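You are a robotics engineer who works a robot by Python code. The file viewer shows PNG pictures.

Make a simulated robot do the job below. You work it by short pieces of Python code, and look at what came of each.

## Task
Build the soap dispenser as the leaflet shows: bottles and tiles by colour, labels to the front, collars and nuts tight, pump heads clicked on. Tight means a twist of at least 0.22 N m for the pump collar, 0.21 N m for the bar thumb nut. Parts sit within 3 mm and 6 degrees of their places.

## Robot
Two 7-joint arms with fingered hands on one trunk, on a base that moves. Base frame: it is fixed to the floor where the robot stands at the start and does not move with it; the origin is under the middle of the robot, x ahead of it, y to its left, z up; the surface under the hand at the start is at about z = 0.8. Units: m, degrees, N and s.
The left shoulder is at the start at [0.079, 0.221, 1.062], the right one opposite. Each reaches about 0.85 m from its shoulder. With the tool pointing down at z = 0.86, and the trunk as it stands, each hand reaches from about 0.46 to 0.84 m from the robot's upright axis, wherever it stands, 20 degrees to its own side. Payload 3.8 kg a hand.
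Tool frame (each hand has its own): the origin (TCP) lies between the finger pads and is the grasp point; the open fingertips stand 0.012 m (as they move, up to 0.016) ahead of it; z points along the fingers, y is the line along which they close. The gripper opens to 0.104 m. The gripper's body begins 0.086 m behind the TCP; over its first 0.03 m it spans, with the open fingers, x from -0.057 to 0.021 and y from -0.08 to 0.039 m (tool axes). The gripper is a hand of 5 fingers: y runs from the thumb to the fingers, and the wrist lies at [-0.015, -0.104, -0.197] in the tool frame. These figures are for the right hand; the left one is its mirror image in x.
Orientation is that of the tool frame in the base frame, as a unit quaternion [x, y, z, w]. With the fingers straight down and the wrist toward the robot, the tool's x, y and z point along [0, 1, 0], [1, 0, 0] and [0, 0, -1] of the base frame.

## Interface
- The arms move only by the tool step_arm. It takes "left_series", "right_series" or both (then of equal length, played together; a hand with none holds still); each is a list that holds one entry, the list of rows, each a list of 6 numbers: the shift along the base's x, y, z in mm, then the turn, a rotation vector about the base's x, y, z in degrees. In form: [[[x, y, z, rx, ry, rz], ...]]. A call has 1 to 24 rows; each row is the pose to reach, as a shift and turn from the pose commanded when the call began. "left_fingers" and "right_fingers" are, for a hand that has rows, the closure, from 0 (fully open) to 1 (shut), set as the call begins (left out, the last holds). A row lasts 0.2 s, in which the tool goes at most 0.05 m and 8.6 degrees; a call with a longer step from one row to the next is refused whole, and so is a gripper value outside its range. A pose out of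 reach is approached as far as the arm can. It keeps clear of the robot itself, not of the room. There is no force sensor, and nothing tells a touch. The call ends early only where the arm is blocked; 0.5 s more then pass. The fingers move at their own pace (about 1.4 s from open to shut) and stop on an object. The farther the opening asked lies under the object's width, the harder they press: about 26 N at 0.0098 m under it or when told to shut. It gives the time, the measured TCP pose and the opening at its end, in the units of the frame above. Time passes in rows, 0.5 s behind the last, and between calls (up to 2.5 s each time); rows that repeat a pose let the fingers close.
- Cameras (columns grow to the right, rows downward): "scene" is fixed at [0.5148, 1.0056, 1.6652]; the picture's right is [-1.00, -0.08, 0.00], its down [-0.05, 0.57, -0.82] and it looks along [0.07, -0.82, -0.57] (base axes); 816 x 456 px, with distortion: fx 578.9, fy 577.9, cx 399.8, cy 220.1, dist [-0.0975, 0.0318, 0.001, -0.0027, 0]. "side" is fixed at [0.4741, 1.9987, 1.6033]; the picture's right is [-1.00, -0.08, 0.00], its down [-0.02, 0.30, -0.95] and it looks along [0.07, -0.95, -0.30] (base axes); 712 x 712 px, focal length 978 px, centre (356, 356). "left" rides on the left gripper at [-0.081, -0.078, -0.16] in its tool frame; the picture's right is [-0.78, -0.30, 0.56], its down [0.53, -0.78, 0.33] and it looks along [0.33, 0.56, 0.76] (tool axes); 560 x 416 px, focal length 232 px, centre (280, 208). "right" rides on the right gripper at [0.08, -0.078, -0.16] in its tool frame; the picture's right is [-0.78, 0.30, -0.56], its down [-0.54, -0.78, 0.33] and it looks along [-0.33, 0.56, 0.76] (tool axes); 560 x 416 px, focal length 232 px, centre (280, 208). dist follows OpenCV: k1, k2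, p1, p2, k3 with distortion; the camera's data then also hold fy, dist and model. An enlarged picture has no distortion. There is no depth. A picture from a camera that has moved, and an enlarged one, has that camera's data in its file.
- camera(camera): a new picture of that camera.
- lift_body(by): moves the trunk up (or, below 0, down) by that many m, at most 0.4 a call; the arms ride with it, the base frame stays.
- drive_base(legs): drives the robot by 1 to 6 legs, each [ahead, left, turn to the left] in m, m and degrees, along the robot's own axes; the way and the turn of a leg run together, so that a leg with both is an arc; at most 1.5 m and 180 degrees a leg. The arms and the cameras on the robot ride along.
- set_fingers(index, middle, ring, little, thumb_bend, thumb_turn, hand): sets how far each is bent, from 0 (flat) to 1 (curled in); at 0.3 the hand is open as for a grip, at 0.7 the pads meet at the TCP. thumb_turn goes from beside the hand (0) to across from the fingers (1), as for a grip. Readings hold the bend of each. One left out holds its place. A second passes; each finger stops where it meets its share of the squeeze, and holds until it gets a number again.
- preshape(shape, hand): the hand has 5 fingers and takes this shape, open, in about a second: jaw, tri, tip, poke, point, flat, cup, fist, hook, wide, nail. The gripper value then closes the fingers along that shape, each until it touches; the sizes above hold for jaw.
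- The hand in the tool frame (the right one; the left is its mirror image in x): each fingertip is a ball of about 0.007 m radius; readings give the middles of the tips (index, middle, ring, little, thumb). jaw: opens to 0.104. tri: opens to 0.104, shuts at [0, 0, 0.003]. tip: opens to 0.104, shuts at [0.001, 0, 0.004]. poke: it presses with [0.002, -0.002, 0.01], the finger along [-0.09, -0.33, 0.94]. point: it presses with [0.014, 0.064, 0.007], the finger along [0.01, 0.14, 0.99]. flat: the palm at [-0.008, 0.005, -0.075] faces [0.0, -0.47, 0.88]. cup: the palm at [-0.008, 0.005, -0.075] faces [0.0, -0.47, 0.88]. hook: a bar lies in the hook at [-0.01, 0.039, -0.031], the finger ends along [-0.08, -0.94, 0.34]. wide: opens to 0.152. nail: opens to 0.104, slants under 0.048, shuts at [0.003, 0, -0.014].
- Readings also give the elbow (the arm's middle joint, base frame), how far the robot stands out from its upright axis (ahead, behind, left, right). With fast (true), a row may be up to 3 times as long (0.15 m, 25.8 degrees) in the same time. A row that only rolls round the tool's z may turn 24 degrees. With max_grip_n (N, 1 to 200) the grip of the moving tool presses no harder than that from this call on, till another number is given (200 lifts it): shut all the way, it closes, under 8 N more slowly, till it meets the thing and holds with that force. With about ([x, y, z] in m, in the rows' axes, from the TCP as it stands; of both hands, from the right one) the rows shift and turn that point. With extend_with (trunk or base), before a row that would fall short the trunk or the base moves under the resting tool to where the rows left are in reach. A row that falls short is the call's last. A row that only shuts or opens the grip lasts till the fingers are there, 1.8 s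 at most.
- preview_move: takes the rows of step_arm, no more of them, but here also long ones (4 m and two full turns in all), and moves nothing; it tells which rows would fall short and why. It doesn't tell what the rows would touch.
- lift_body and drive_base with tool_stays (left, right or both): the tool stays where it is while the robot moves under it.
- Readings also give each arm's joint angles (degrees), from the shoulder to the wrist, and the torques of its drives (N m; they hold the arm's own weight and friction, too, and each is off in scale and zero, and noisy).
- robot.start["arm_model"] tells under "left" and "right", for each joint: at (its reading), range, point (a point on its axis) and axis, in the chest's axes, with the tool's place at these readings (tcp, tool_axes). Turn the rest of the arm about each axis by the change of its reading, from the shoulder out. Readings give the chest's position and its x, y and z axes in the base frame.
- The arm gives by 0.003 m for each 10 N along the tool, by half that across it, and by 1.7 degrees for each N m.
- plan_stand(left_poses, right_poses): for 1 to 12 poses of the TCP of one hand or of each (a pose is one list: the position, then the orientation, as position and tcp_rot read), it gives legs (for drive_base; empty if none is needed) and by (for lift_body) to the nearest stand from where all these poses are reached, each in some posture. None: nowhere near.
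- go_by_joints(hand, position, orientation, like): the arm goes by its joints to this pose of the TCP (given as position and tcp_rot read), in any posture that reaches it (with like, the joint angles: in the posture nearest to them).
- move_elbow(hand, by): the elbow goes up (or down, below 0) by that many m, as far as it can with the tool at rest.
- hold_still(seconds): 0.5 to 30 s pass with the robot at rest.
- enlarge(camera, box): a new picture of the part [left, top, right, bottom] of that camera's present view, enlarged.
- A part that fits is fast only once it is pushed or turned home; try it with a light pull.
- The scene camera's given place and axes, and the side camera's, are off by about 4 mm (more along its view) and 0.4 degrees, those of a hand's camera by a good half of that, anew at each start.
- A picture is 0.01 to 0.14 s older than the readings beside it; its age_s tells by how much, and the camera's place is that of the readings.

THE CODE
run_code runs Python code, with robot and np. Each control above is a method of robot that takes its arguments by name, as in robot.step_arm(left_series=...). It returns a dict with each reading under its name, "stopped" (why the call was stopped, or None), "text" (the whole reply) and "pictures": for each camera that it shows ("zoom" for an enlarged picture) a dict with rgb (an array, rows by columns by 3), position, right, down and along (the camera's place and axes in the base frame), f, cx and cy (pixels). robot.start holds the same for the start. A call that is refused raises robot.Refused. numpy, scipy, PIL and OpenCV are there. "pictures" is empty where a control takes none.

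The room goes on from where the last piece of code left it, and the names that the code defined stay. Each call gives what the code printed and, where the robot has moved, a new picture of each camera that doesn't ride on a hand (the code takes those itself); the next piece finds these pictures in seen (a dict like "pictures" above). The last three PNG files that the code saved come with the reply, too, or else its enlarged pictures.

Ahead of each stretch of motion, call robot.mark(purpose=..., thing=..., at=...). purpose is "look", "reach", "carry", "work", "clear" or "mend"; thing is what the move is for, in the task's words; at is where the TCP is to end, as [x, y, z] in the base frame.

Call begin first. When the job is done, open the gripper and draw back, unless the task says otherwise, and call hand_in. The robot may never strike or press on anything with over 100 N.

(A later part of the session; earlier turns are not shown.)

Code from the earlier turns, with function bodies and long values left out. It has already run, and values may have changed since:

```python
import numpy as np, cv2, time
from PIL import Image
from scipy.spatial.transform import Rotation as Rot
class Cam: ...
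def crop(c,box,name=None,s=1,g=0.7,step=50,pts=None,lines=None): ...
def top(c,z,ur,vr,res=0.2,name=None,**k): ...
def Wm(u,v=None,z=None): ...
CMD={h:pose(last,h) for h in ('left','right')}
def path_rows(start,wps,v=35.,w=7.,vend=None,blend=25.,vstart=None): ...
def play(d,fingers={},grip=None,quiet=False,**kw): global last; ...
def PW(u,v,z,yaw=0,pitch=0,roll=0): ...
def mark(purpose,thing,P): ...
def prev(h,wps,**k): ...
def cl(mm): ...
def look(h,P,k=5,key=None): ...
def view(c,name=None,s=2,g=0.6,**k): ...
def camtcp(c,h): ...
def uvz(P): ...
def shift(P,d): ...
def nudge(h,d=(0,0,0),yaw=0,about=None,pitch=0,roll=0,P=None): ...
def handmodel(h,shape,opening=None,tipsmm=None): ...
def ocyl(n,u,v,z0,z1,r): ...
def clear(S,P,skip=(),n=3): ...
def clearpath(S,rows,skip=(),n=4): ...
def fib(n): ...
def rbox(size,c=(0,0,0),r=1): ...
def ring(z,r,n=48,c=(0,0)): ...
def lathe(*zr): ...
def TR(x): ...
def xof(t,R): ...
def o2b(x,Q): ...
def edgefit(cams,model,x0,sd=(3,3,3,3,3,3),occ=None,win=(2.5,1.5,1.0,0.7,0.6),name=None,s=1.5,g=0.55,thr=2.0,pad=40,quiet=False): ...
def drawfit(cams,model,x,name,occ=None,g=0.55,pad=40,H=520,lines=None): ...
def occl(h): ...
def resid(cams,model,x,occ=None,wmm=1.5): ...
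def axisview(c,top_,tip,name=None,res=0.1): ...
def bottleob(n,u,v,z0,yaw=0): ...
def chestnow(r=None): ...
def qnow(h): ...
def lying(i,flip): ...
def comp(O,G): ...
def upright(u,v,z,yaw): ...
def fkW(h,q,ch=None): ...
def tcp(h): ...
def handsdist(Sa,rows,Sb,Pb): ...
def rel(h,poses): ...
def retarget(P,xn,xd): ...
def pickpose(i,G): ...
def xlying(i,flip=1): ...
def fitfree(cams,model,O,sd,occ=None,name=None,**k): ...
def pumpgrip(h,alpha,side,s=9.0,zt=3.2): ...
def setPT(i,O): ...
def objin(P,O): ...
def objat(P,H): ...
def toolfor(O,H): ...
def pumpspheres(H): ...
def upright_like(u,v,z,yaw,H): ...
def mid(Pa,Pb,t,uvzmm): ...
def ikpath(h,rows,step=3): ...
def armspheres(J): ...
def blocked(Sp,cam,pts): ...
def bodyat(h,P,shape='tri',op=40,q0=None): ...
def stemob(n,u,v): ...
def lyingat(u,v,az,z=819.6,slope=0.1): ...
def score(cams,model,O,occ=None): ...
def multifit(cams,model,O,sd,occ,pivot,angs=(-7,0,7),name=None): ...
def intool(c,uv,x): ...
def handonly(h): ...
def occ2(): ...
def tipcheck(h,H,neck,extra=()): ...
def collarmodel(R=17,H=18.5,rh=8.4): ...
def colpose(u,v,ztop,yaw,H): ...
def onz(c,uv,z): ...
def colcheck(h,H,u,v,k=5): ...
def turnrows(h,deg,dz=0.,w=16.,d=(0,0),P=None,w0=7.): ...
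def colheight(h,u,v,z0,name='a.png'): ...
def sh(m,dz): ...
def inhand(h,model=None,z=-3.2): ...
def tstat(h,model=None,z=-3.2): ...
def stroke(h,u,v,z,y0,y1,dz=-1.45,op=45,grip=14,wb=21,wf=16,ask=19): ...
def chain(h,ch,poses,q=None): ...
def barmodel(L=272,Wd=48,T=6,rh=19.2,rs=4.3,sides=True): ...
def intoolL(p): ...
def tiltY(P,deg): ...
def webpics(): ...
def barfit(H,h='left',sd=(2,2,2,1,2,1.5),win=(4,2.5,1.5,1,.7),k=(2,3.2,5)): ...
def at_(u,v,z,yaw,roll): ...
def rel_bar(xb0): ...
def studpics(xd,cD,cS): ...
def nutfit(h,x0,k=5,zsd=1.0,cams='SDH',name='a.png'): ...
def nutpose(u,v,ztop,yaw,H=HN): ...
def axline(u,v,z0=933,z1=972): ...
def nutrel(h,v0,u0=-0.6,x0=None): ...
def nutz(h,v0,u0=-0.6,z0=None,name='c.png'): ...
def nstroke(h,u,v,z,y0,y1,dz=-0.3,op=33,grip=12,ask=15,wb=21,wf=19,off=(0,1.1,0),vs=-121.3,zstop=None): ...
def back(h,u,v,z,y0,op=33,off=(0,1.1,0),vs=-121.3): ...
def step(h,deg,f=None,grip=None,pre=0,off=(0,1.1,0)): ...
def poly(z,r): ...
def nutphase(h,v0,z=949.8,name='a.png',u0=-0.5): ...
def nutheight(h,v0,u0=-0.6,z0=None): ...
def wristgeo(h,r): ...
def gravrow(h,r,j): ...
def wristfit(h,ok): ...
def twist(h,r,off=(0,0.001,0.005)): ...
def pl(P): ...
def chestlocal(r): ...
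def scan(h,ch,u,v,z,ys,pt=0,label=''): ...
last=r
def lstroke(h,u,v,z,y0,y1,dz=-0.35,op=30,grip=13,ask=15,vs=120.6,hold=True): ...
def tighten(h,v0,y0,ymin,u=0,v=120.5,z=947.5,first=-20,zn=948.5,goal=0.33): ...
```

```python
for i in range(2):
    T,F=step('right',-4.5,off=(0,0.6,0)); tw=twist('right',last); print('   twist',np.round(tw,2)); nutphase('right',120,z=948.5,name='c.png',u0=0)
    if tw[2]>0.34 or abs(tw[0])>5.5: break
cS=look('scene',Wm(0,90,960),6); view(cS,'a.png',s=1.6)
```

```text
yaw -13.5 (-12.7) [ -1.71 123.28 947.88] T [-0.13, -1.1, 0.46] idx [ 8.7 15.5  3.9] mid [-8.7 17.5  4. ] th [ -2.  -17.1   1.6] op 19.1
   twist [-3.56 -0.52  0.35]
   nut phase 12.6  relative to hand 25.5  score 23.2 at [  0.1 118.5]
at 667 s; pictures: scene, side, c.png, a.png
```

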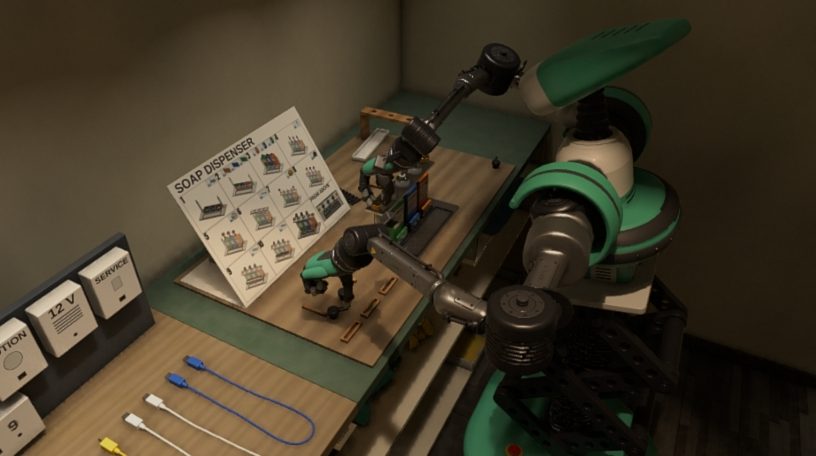

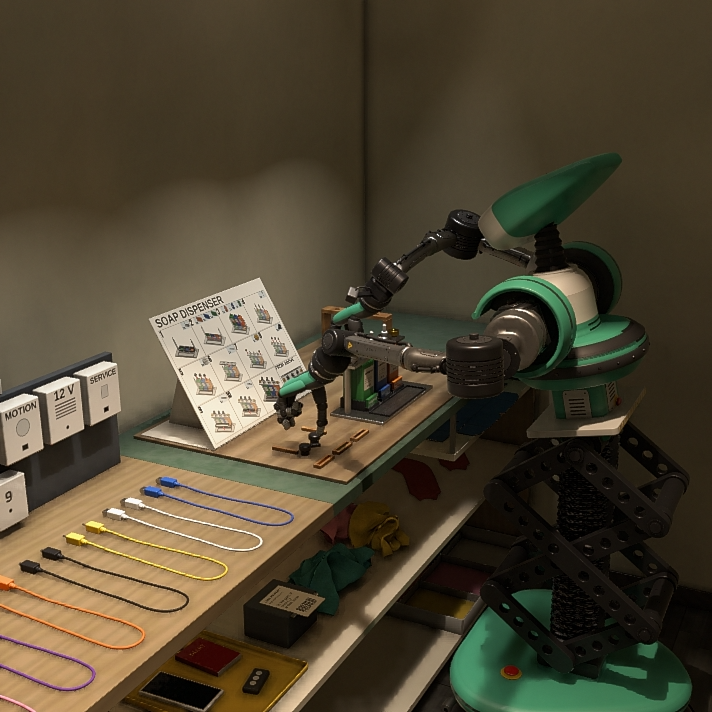

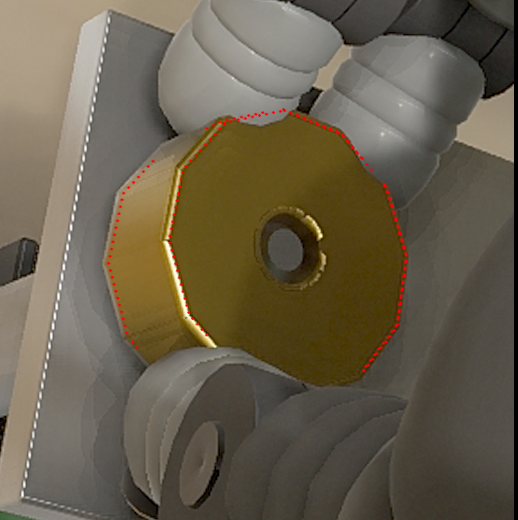

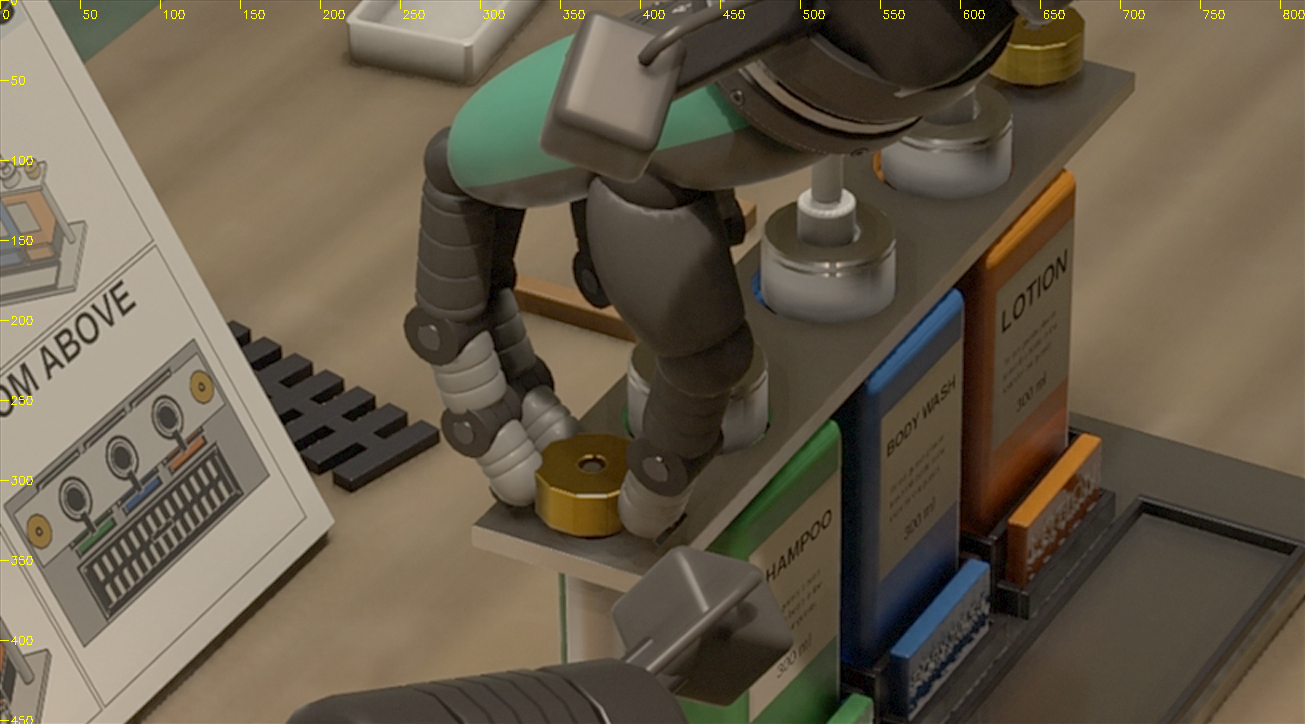

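```python
cD=look('side',Wm(-20,325,820),6); cS=look('scene',Wm(-20,325,820),6); cL=look('left',Wm(-18,325,825),3.2)
p=cD.proj(Wm(-20,325,820)[None])[0]; crop(cD,[p[0]-110,p[1]-90,p[0]+130,p[1]+90],'a.png',s=6,g=0.45,step=20)
top(cL,828.7,(-65,30),(250,385),0.1,'b.png',grid=10)
cS3=look('scene',Wm(-110,-389,820),6); cD3=look('side',Wm(-110,-389,820),6)
p=cS3.proj(Wm(-110,-389,820)[None])[0]; q=cD3.proj(Wm(-110,-389,820)[None])[0]
Image.fromarray(np.hstack([crop(cS3,[p[0]-60,p[1]-60,p[0]+60,p[1]+60],s=6,g=0.45),crop(cD3,[q[0]-60,q[1]-60,q[0]+60,q[1]+60],s=6,g=0.45)])).save('c.png')
```

```text
at 667 s; pictures: a.png, b.png, c.png
```

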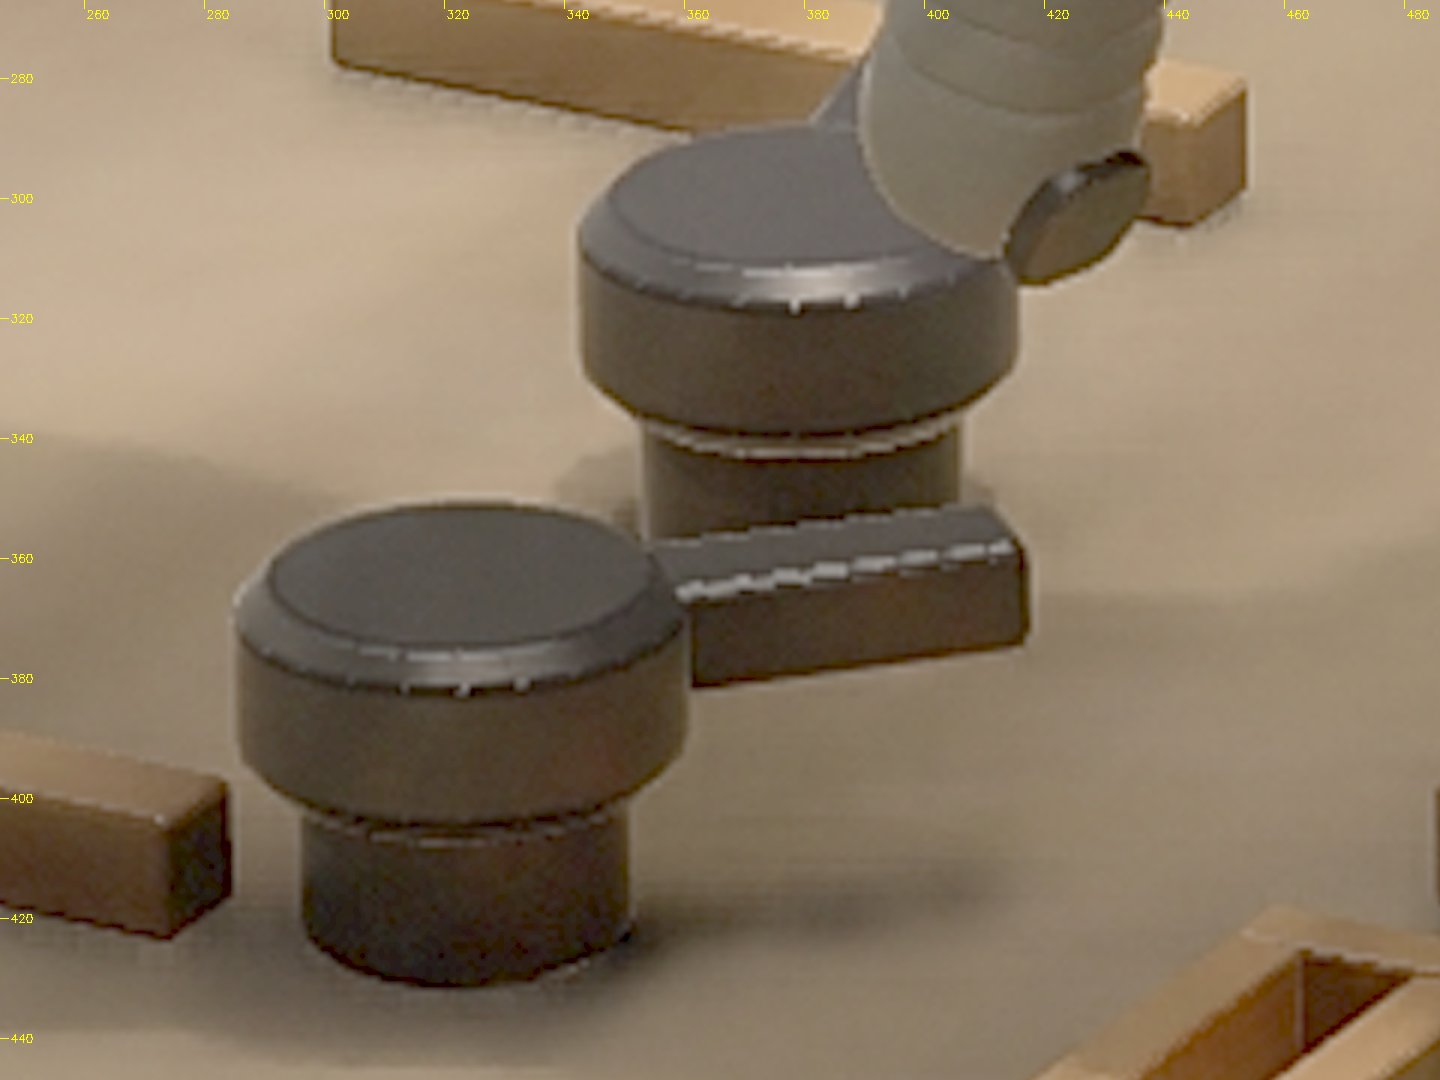

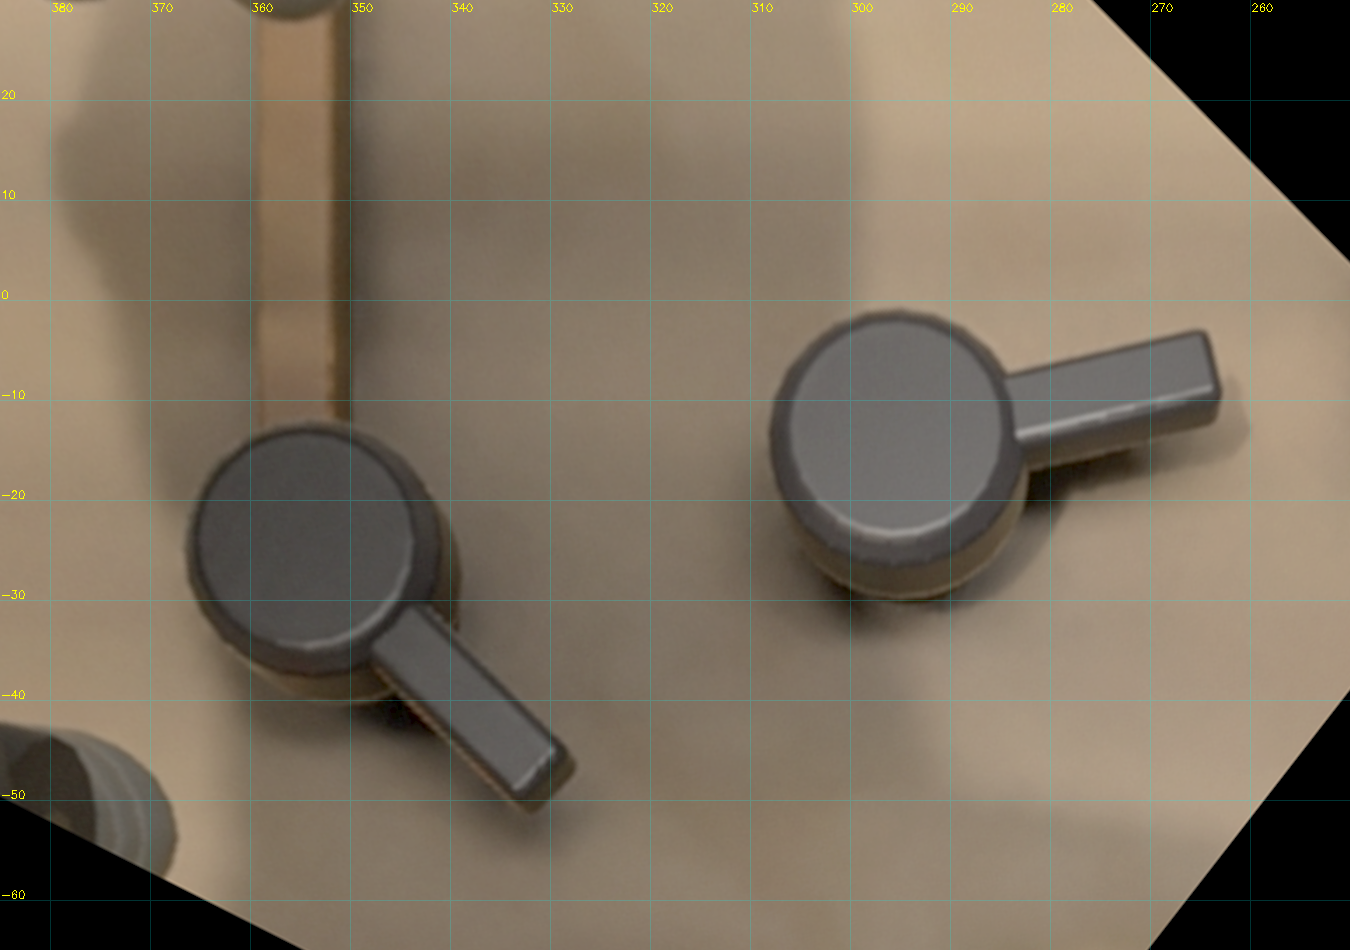

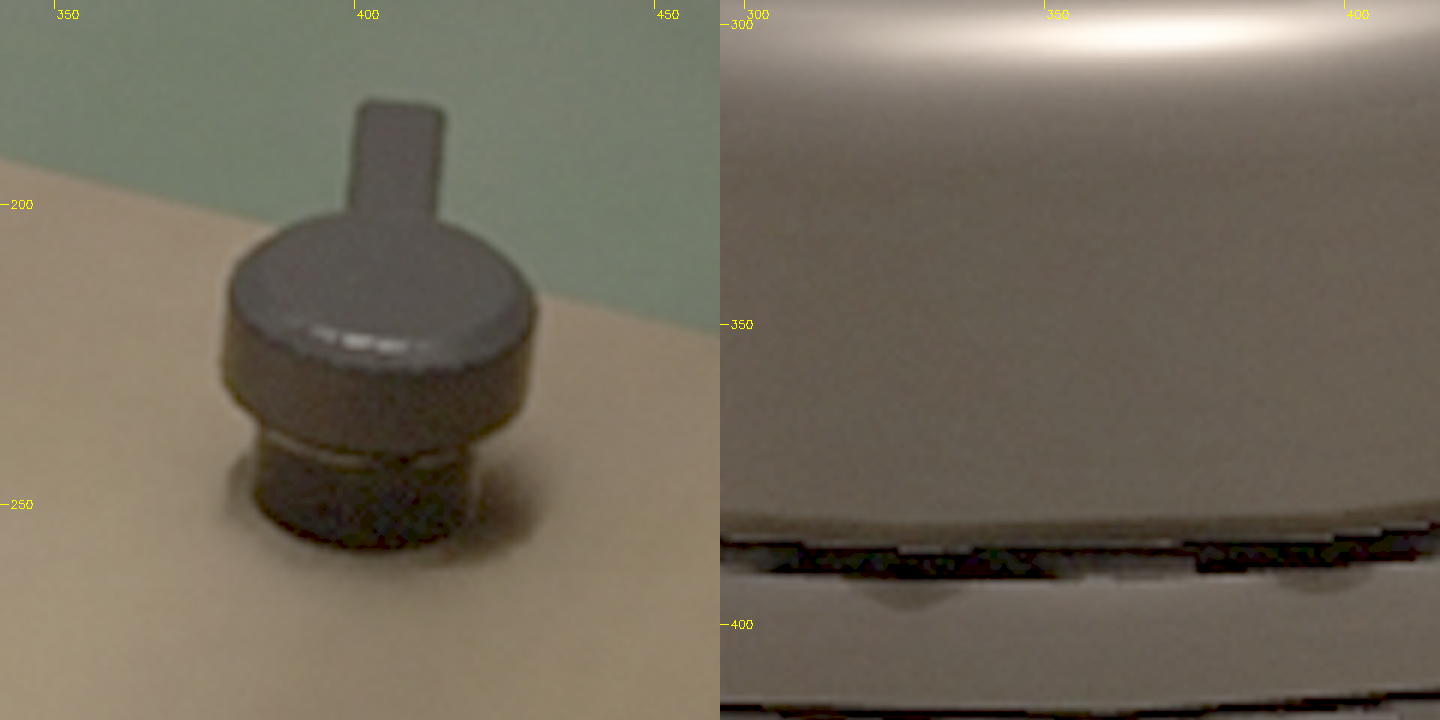

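```python
HEAD=dict(pieces=[lathe((0,10.8),(-1.6,12.6),(-9.7,12.6)),lathe((-9.7,9.1),(-21,9.1)),rbox((24,6.8,5.6),(21,0,-4.1),0.6)],curves=[ring(0,10.7)])
x2=edgefit([cS,cD,cL],HEAD,(-23.8,354.6,828.7,-135,0,0),(2,2,1,5,.001,.001),occl('left'),name='a.png',pad=40)
x1=edgefit([cS,cD,cL],HEAD,(-12.4,295.6,828.7,-78.7,0,0),(2,2,1,5,.001,.001),occl('left'),name='b.png',pad=40)
x3=edgefit([cS3],HEAD,(-110.4,-388.8,829,-73,0,0),(3,3,.001,8,.001,.001),None,name='c.png',pad=40)
ocyl('nutL',0,120.3,933,948.5,13.8)
P=nudge('right',(0,0,0),yaw=7); y3=x3[3]+180-48; print(y3)
R3=PW(x3[0],x3[1],862,y3)
wp=[shift(P,(0,0,45)),PW(-20,0,1005,10),PW(-85,-300,935,48),R3]
rowsR=[P,P]+path_rows(P,wp,v=46,w=7,vstart=8,vend=7,blend=22); print(len(rowsR))
print(robot.preview_move(right_series=[rel('right',rowsR)])['text'][:200]); ikpath('right',rowsR,3)
print(clearpath(handmodel('right','tri',38),path_rows(P,wp,v=6,w=2,blend=22),skip=('bar','nutL','stud'),n=4))
G2=PW(x2[0],x2[1],826.8,x2[3]+180-60); print(uvz(G2)); prev('left',[shift(G2,(0,0,15)),G2]); print(clear(handmodel('left','tri',38),G2,skip=('head2',),n=3))
```

```text
fit [ -23.45  354.4   829.49 -134.86   -0.      0.  ] sd [0.06 0.06 0.06 0.21 0.   0.  ] n [154, 168, 149]
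fit [-12.38 295.76 829.45 -79.2    0.     0.  ] sd [0.07 0.06 0.09 0.28 0.   0.  ] n [51, 97, 172]
fit [-111.2  -388.46  829.    -72.44   -0.      0.  ] sd [0.09 0.16 0.   0.4  0.   0.  ] n [98]
59.55561168438324
18
every row is in reach
right fingertips at the last pose, as now bent (base frame): [[0.361, -0.471, 0.86], [0.374, -0.483, 0.859], [0.365, -0.51, 0.928], [0.372, -0.52, 0.933], [0.342, -0.499, 0.861]]
ik margin/elbow z 23/1179 25/1203 25/1180 10/1115 10/1092 20/1096 24/1099 [ 92. 108. -86. 120. 120. -60. -57.]
[(3.5, 'p_orangec', (-8, 24, 5), 40), (8.2, 'p_greenc', (-42, 18, -35), 0), (13.7, 'p_bluec', (9, 25, 5), 32), (15.1, 'nutR', (-8, 24, 5), 51)]
[-23.45 354.4  826.8  -14.86  -0.     0.  ]
every row is in reach
left fingertips at the last pose, as now bent (base frame): [[0.747, 0.135, 0.826], [0.758, 0.149, 0.826], [0.733, 0.189, 0.885], [0.739, 0.198, 0.892], [0.693, 0.188, 0.827]]
[(-1.4, 'strip2', (8, 24, 5)), (6.5, 'board', (0, -25, 5)), (24.8, 'head1', (-9, 29, -1))]
at 667 s; pictures: scene, side, b.png, c.png
```

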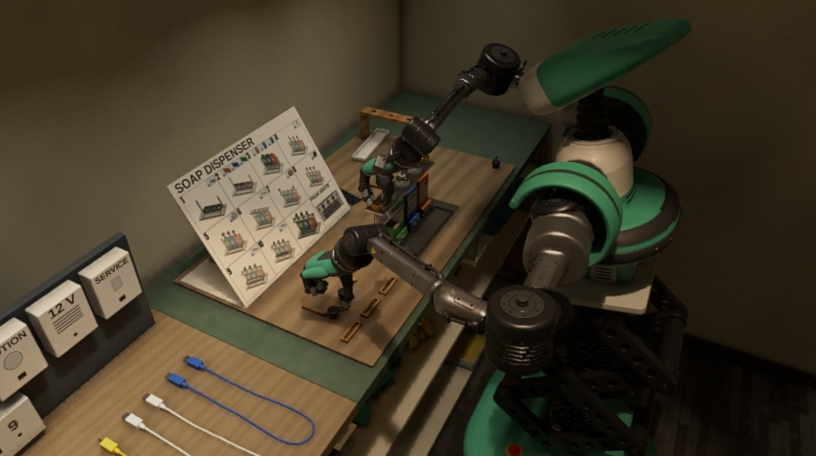

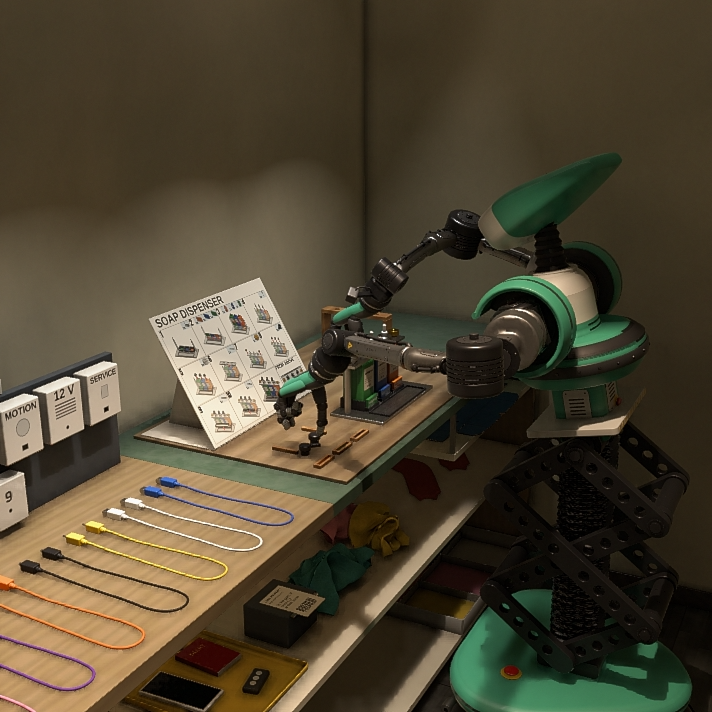

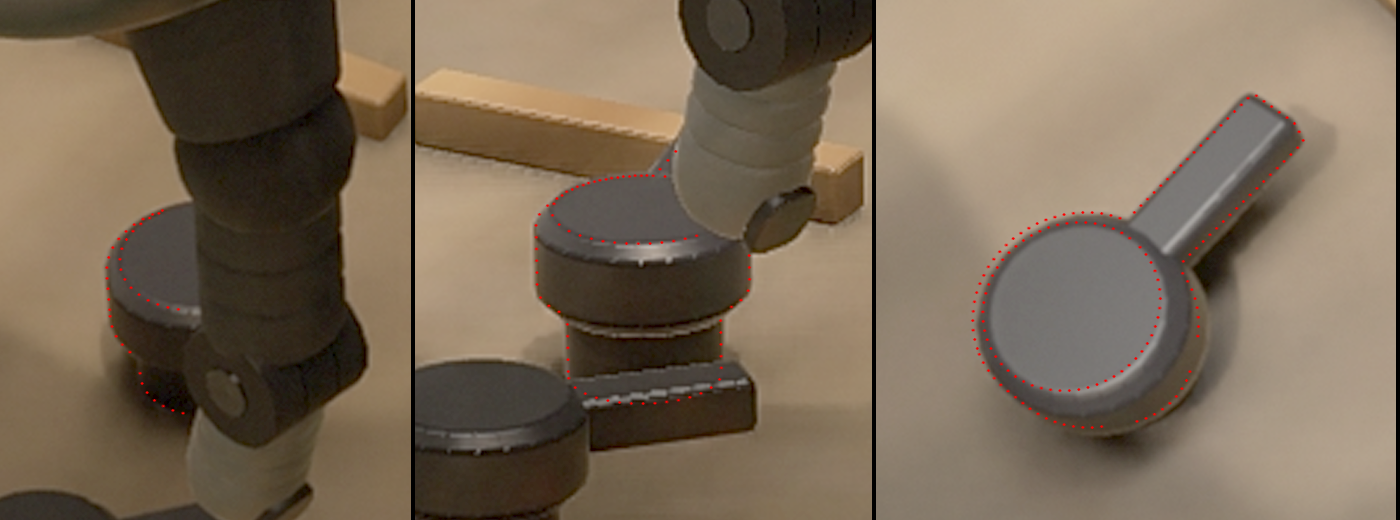

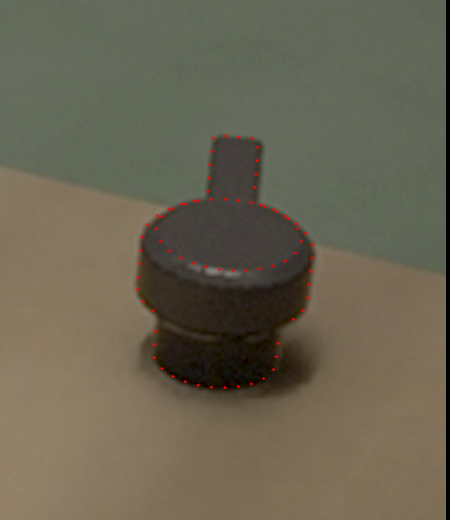

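```python
wp=[shift(P,(0,0,48)),PW(-25,10,1012,10),PW(-70,-220,985,38),PW(-105,-365,905,57),R3]
rowsR=[P,P]+path_rows(P,wp,v=46,w=7,vstart=8,vend=7,blend=22); print(len(rowsR))
print(robot.preview_move(right_series=[rel('right',rowsR)])['text'][:100])
print(clearpath(handmodel('right','tri',38),path_rows(P,wp,v=6,w=2,blend=22),skip=('bar','nutL','stud'),n=3))
G2=PW(x2[0],x2[1],827.5,x2[3]+180-90); print(clear(handmodel('left','tri',38),G2,skip=('head2',),n=3))
rowsL=[CMD['left']]*8+path_rows(CMD['left'],[shift(G2,(0,0,28)),shift(G2,(0,0,15))],v=20,w=6,vend=4,blend=8)
print(robot.preview_move(left_series=[rel('left',rowsL)])['text'][:100],len(rowsL))
B=handonly('left'); Sx=handmodel('right','tri',38); n=max(len(rowsL),len(rowsR)); pad=lambda a:a+[a[-1]]*(n-len(a))
print(min(handsdist(Sx,[a],B,b) for a,b in zip(pad(rowsR),pad(rowsL))))
```

```text
18
every row is in reach
right fingertips at the last pose, as now bent (base frame): [[0.361, -0.471, 
[(8.2, 'p_greenc', (-42, 18, -35), 0), (17.3, 'b_green', (-8, 24, 5), 0), (18.1, 'postL', (0, -25, 5), 0)]
[(7.2, 'board', (0, -25, 5)), (7.9, 'strip2', (8, 24, 5)), (10.6, 'head1', (-9, 33, -9))]
every row is in reach
left fingertips at the last pose, as now bent (base frame): [[0.729, 0.127, 0. 17
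62.0
at 667 s; pictures: scene, side
```

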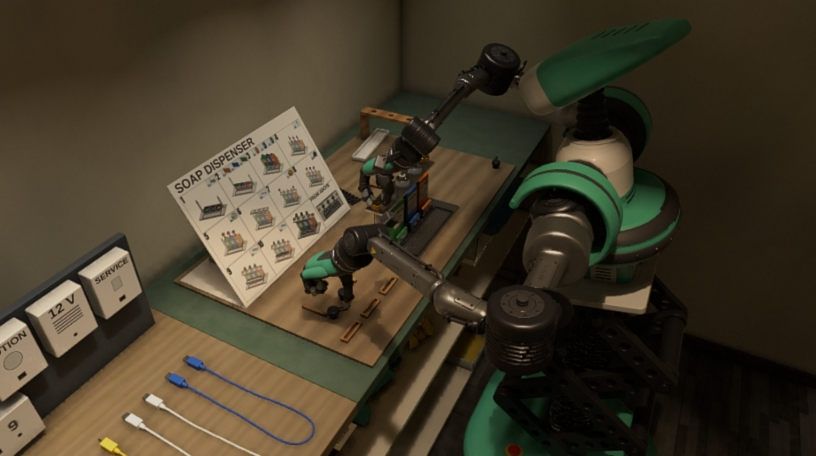

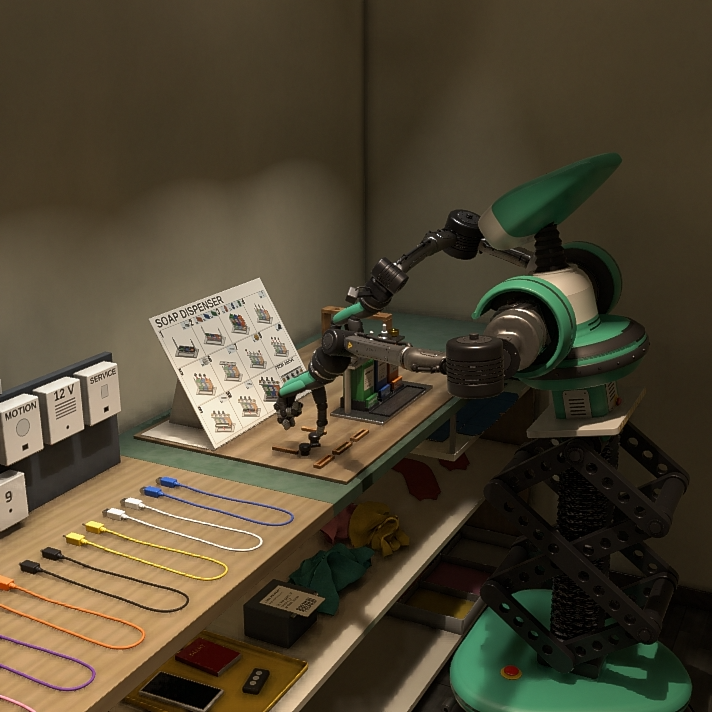

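```python
mark('reach','pump head',G2)
r=play({'right':rowsR,'left':rowsL},{'right':cl(37),'left':cl(37)})
def headfit(h,x0,k=4,cams='SD',name='a.png',sd=(3,3,1,6,.001,.001),win=(3,2,1.5,1,.7)):
    C=[look({'S':'scene','D':'side'}[c],Wm(x0[:3]),6) for c in cams]; cH=look(h,Wm(x0[:3]),k); oc=occl(h)
    x=edgefit(C+[cH],HEAD,x0,sd,oc,name=name,pad=50,win=win)
    xh=edgefit([cH],HEAD,x,(3,3,.001,6,.001,.001),oc,quiet=True,win=(2,1.5,1,.7)); Pc=camtcp(Cam(robot.camera(camera=h)['pictures'][h]),h)
    print('  hand cam alone',np.round(xh[:4],2),'tcp',uvz(tcp(h)),'in tool',np.round(objin(Pc,TR(xh))[0],1),'nozzle-tool %.1f'%((xh[3]-uvz(Pc)[3]+180)%360-180)); return x,xh
x2,xh2=headfit('left',x2,name='a.png'); x3,xh3=headfit('right',x3,cams='S',name='b.png')
```

```text
right uvz [-112.7 -390.9  860. ] yaw/pitch/roll [59.6 -0.   0. ] open 0.0382 tri q [104.8, 108.0, -96.8, 120.0, 117.1, -62.9, -55.7]
left uvz [-22.8 355.7 843.7] yaw/pitch/roll [-44.9   0.    0.1] open 0.0375 tri q [79.7, 94.2, -75.3, 108.9, 111.7, -51.0, -39.6]
   err mm [-1.5 -2.4 -2. ] deg [0.   0.   0.09] t 671.0
   err mm [0.6 1.3 1.2] deg [ 0.06 -0.1  -0.04] t 671.0
fit [ -22.69  353.97  829.29 -135.16    0.      0.  ] sd [0.08 0.07 0.09 0.28 0.   0.  ] n [100, 125, 161]
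  hand cam alone [ -22.33  354.07  829.29 -135.18] tcp [-22.82 355.52 844.19 -44.88   0.04   0.17] in tool [-0.6  1.3 15.4] nozzle-tool -90.3
fit [-111.19 -389.4   828.3   -73.22   -0.      0.  ] sd [0.1  0.09 0.11 0.49 0.   0.  ] n [98, 132]
  hand cam alone [-111.56 -389.28  828.3   -72.46] tcp [-112.96 -391.4   859.7    59.6     0.06   -0.06] in tool [-0.   3.  31.1] nozzle-tool -132.0
at 671 s; pictures: scene, side, a.png, b.png
```

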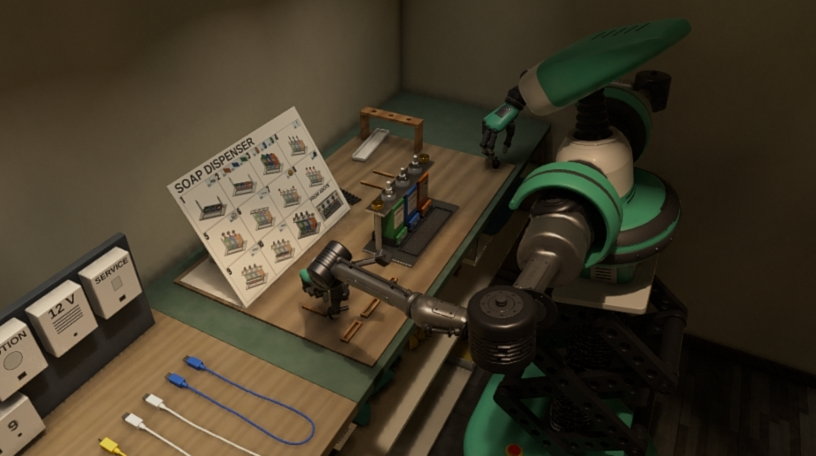

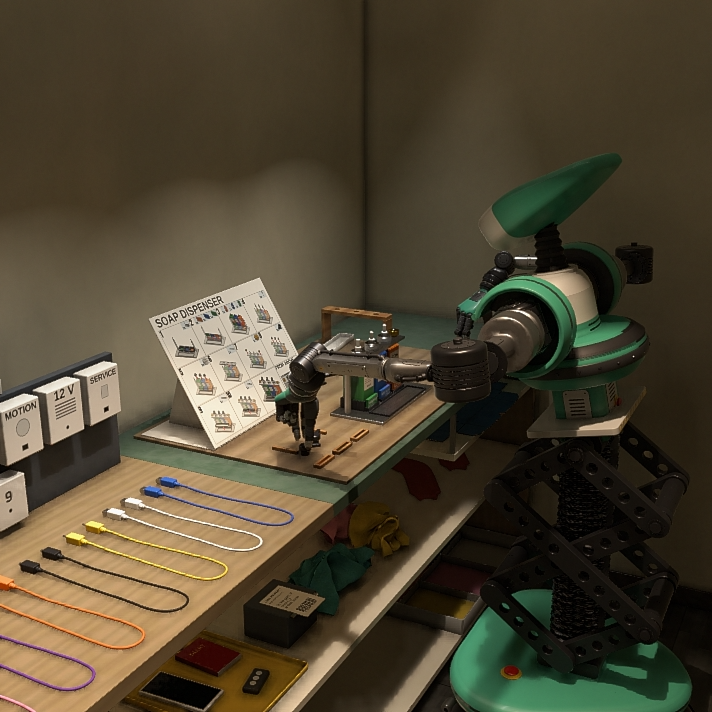

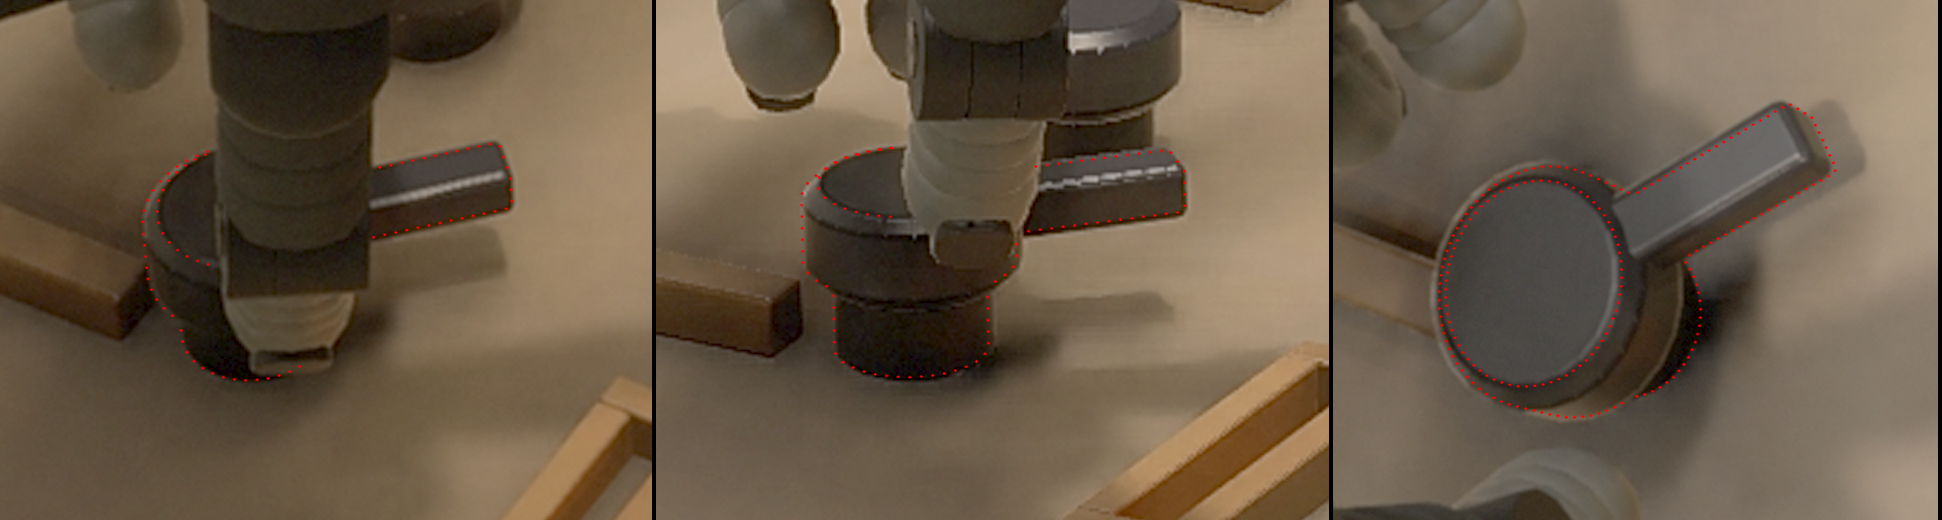

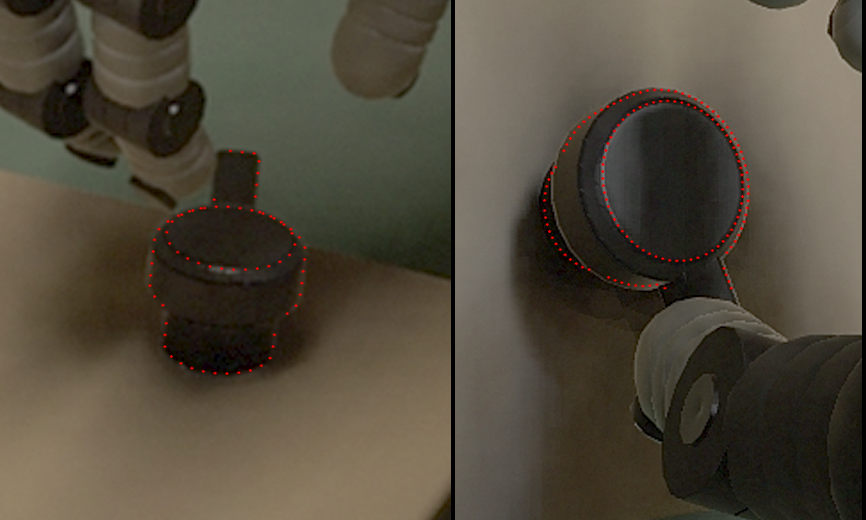

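```python
GL=shift(CMD['left'],(-0.2,-0.6,-16.8)); GR=PW(-111.4,-389.6,826.3,59.6)
r=play({'left':[shift(GL,(0,0,d)) for d in (14,10,6,2.5,0.5,0)],'right':[shift(GR,(0,0,d)) for d in (28,18,9,3.5,1,0)]})
r=play({'left':[GL]*3,'right':[GR]*3},{'left':cl(10),'right':cl(10)},grip=22,quiet=True)
print(last['left_fingertips'],last['right_fingertips'])
x2,xh2=headfit('left',x2,name='a.png'); x3,xh3=headfit('right',x3,cams='S',name='b.png')
```

```text
left uvz [-23.3 354.6 829. ] yaw/pitch/roll [-44.9   0.    0.1] open 0.0375 tri q [78.2, 93.5, -76.6, 108.2, 111.4, -48.7, -40.6]
right uvz [-111.8 -387.8  825.7] yaw/pitch/roll [59.6 -0.   0. ] open 0.0382 tri q [105.9, 107.1, -103.9, 119.2, 115.1, -58.3, -58.1]
   err mm [0.3 0.8 3.3] deg [ 0.06 -0.1  -0.04] t 672.5
   err mm [-0.4  1.8 -0.6] deg [0.   0.   0.05] t 672.5
[[-0.0091, 0.0163, 0.004], [0.0079, 0.0142, 0.0039], [0.0246, -0.0056, -0.0641], [0.0364, -0.0069, -0.0689], [-0.0009, -0.0176, 0.0033]] [[0.0092, 0.0156, 0.0035], [-0.0084, 0.015, 0.0045], [-0.0242, -0.0069, -0.0632], [-0.0365, -0.0066, -0.0697], [0.0003, -0.0163, 0.0027]]
fit [ -23.94  354.2   829.57 -134.1     0.      0.  ] sd [0.1  0.1  0.11 0.36 0.   0.  ] n [88, 107, 148]
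  hand cam alone [ -25.06  354.18  829.57 -133.1 ] tcp [-23.63 354.9  829.16 -44.84   0.07   0.2 ] in tool [-1.4 -0.1 -0.3] nozzle-tool -88.3
fit [-111.74 -388.69  829.73  -74.72    0.     -0.  ] sd [0.11 0.11 0.13 0.47 0.   0.  ] n [65, 112]
  hand cam alone [-111.65 -388.64  829.73  -75.37] tcp [-112.04 -388.5   826.4    59.6     0.09   -0.07] in tool [-0.4  0.8 -2.8] nozzle-tool -134.9
at 674 s; pictures: scene, side, a.png, b.png
```

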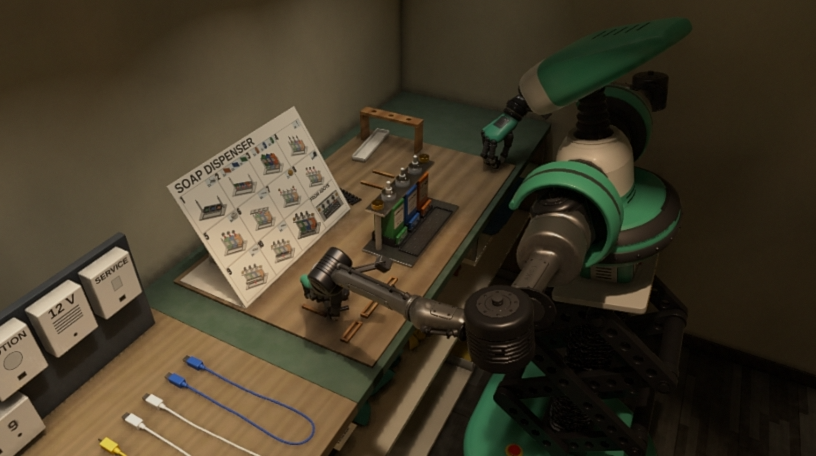

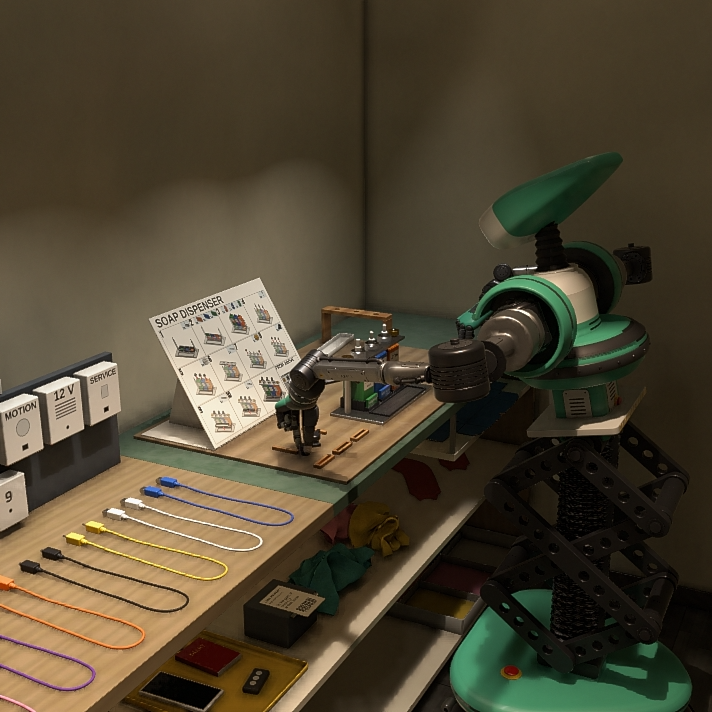

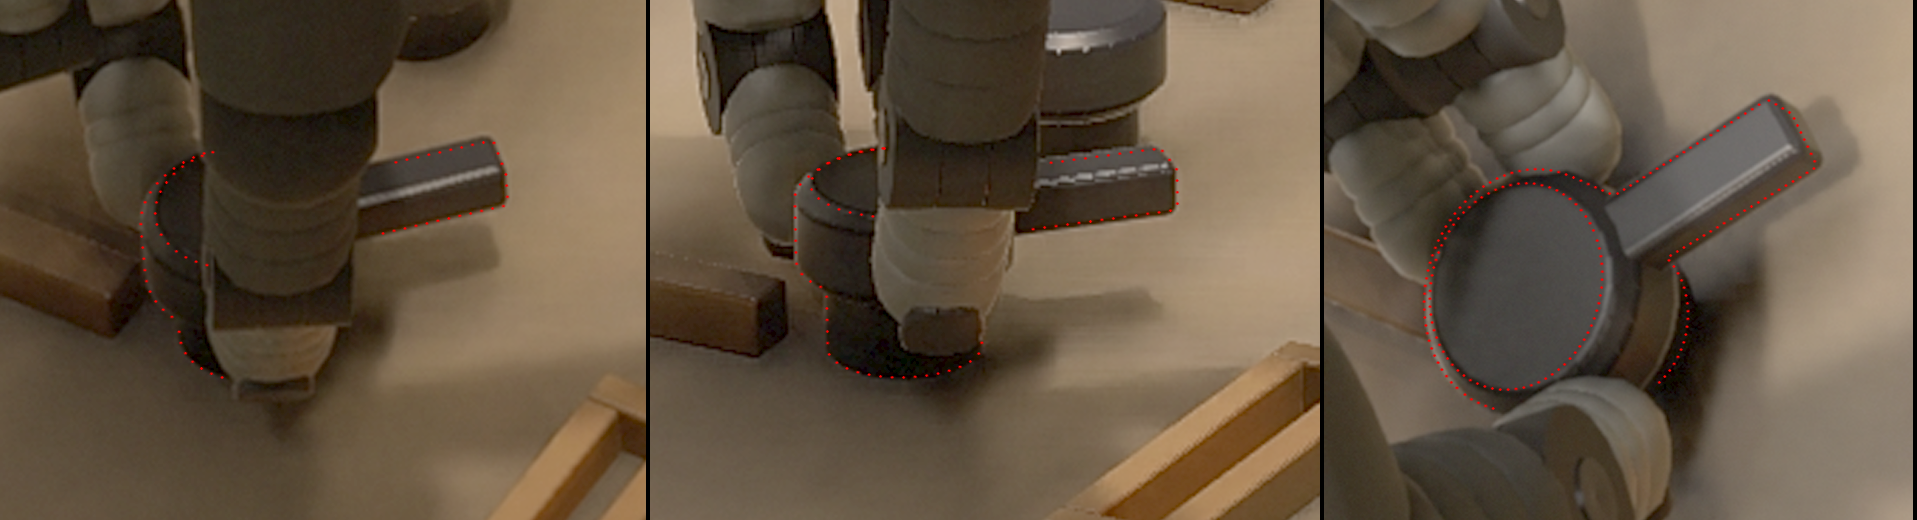

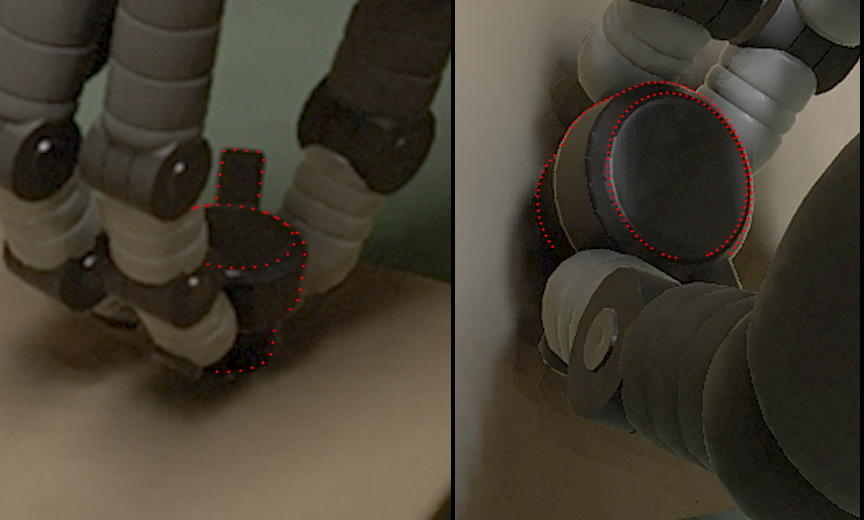

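```python
HL=(np.array([-0.9,0.1,-0.3]),-88.8); HR=(np.array([-0.2,0.7,-2.8]),-134.5)
def headpose(u,v,ztop,H): 
    P=PW(u,v,ztop,(180-H[1]+180)%360-180); return (P[0]-P[1].apply(H[0]/1000),P[1])
STEMS={'green':(0.5,67.6),'blue':(0.1,-0.9),'orange':(-0.3,-68.8)}
T=headpose(*STEMS['blue'],1000,HL); T=shift(T,(-0.5,1,0)); print(uvz(T))
wp=[shift(CMD['left'],(0,0,35)),PW(-15,260,975,-62),PW(-3,110,1020,-82),shift(T,(0,8,14)),T]
rows=path_rows(CMD['left'],wp,v=42,w=7,vstart=8,vend=4,blend=22); S=np.vstack([handonly('left'),[[0,0,12,10],[-28,0,4,6]]])
print(len(rows),clearpath(S,path_rows(CMD['left'],wp,v=6,w=1.4,blend=22),skip=('board','head2'),n=4)); ikpath('left',rows,3)
print(robot.preview_move(left_series=[rel('left',rows)])['text'][:60])
mark('carry','pump head',shift(T,(0,0,-12)))
r=play({'left':rows})
def headrel(h,stem,H,cams='SD',k=4):
    u0,v0=STEMS[stem]; Pt=tcp(h); O=objat(Pt,(H[0],Rot.identity())); oc=occl(h); x0=np.r_[O[0],uvz(Pt)[3]+H[1],0,0]
    C=[look({'S':'scene','D':'side'}[c],Wm(u0,v0,975),6) for c in cams]; cH=look(h,Wm(O[0]+[0,0,-12]),k)
    x=edgefit(C+[cH],HEAD,x0,(2,2,1,4,1.5,1.5),oc,name='a.png',pad=90,win=(3,2,1.5,1,.7))
    xh=edgefit([cH],HEAD,x,(3,3,.001,6,.001,.001),oc,quiet=True,win=(2,1.5,1,.7))
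    print('by pose',np.round(x0[:4],2),'hand cam',np.round(xh[:4],2))
    ax=np.array([Wm(u0,v0,947.7),Wm(u0,v0,1005)]); rg=lambda z,r:np.array([Wm(u0+r*np.cos(a),v0+r*np.sin(a),z) for a in np.linspace(0,2*np.pi,41)])
    ims=[]
    for c,xx in zip(C+[cH],[x]*len(C)+[xh]):
        G=[(o2b(xx,np.array([[0,0,3.],[0,0,-24]])),(0,255,0)),(o2b(xx,ring(-21,9.1)),(0,255,0))]
        p=c.proj(Wm(u0,v0,975)[None])[0]; kk=c.f/np.linalg.norm(Wm(u0,v0,975)-c.pos)/1000; w=26*kk
        im=crop(c,[p[0]-w,p[1]-1.25*w,p[0]+w,p[1]+1.25*w],s=300/w,g=0.5,lines=[ax,rg(957.7,7.15),rg(947.7,17),rg(973.7,4)]+G,step=None); ims.append(cv2.resize(im,(600,750)))
    Image.fromarray(np.hstack(ims)).save('b.png'); return x,xh
x,xh=headrel('left','blue',HL)
```

```text
[  0.5    0.18 999.7  -91.2   -0.     0.  ]
14 [(3.5, 'strip2', (7, 12, 5), 0), (4.0, 'p_bluec', (0, 0, 12), 77), (13.9, 'head1', (-9, 25, -7), 0), (20.0, 'p_blueb', (0, 0, 12), 77)]
ik margin/elbow z 35/1091 33/1085 36/1075 33/1083 35/1085 36/1084 [ 99.  36. -68.  96. 109. -79. -31.]
every row is in reach
left fingertips at the last pose, as n
left uvz [   2.5   -0.3 1003. ] yaw/pitch/roll [-91.2   0.1  -0.3] open 0.0171 tri q [100.5, 36.2, -68.6, 95.0, 110.0, -78.7, -31.0]
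   err mm [ 2.  -0.4  3.3] deg [-0.06  0.34  0.02] t 677.4
fit [   0.6    -0.32 1004.28 -177.04   -1.54   -0.88] sd [0.1  0.13 0.12 0.4  0.34 0.5 ] n [100, 65, 150]
by pose [   1.28   -0.45 1003.01 -180.  ] hand cam [   0.55   -0.35 1004.28 -176.89]
at 677 s; pictures: scene, side, a.png, b.png
```

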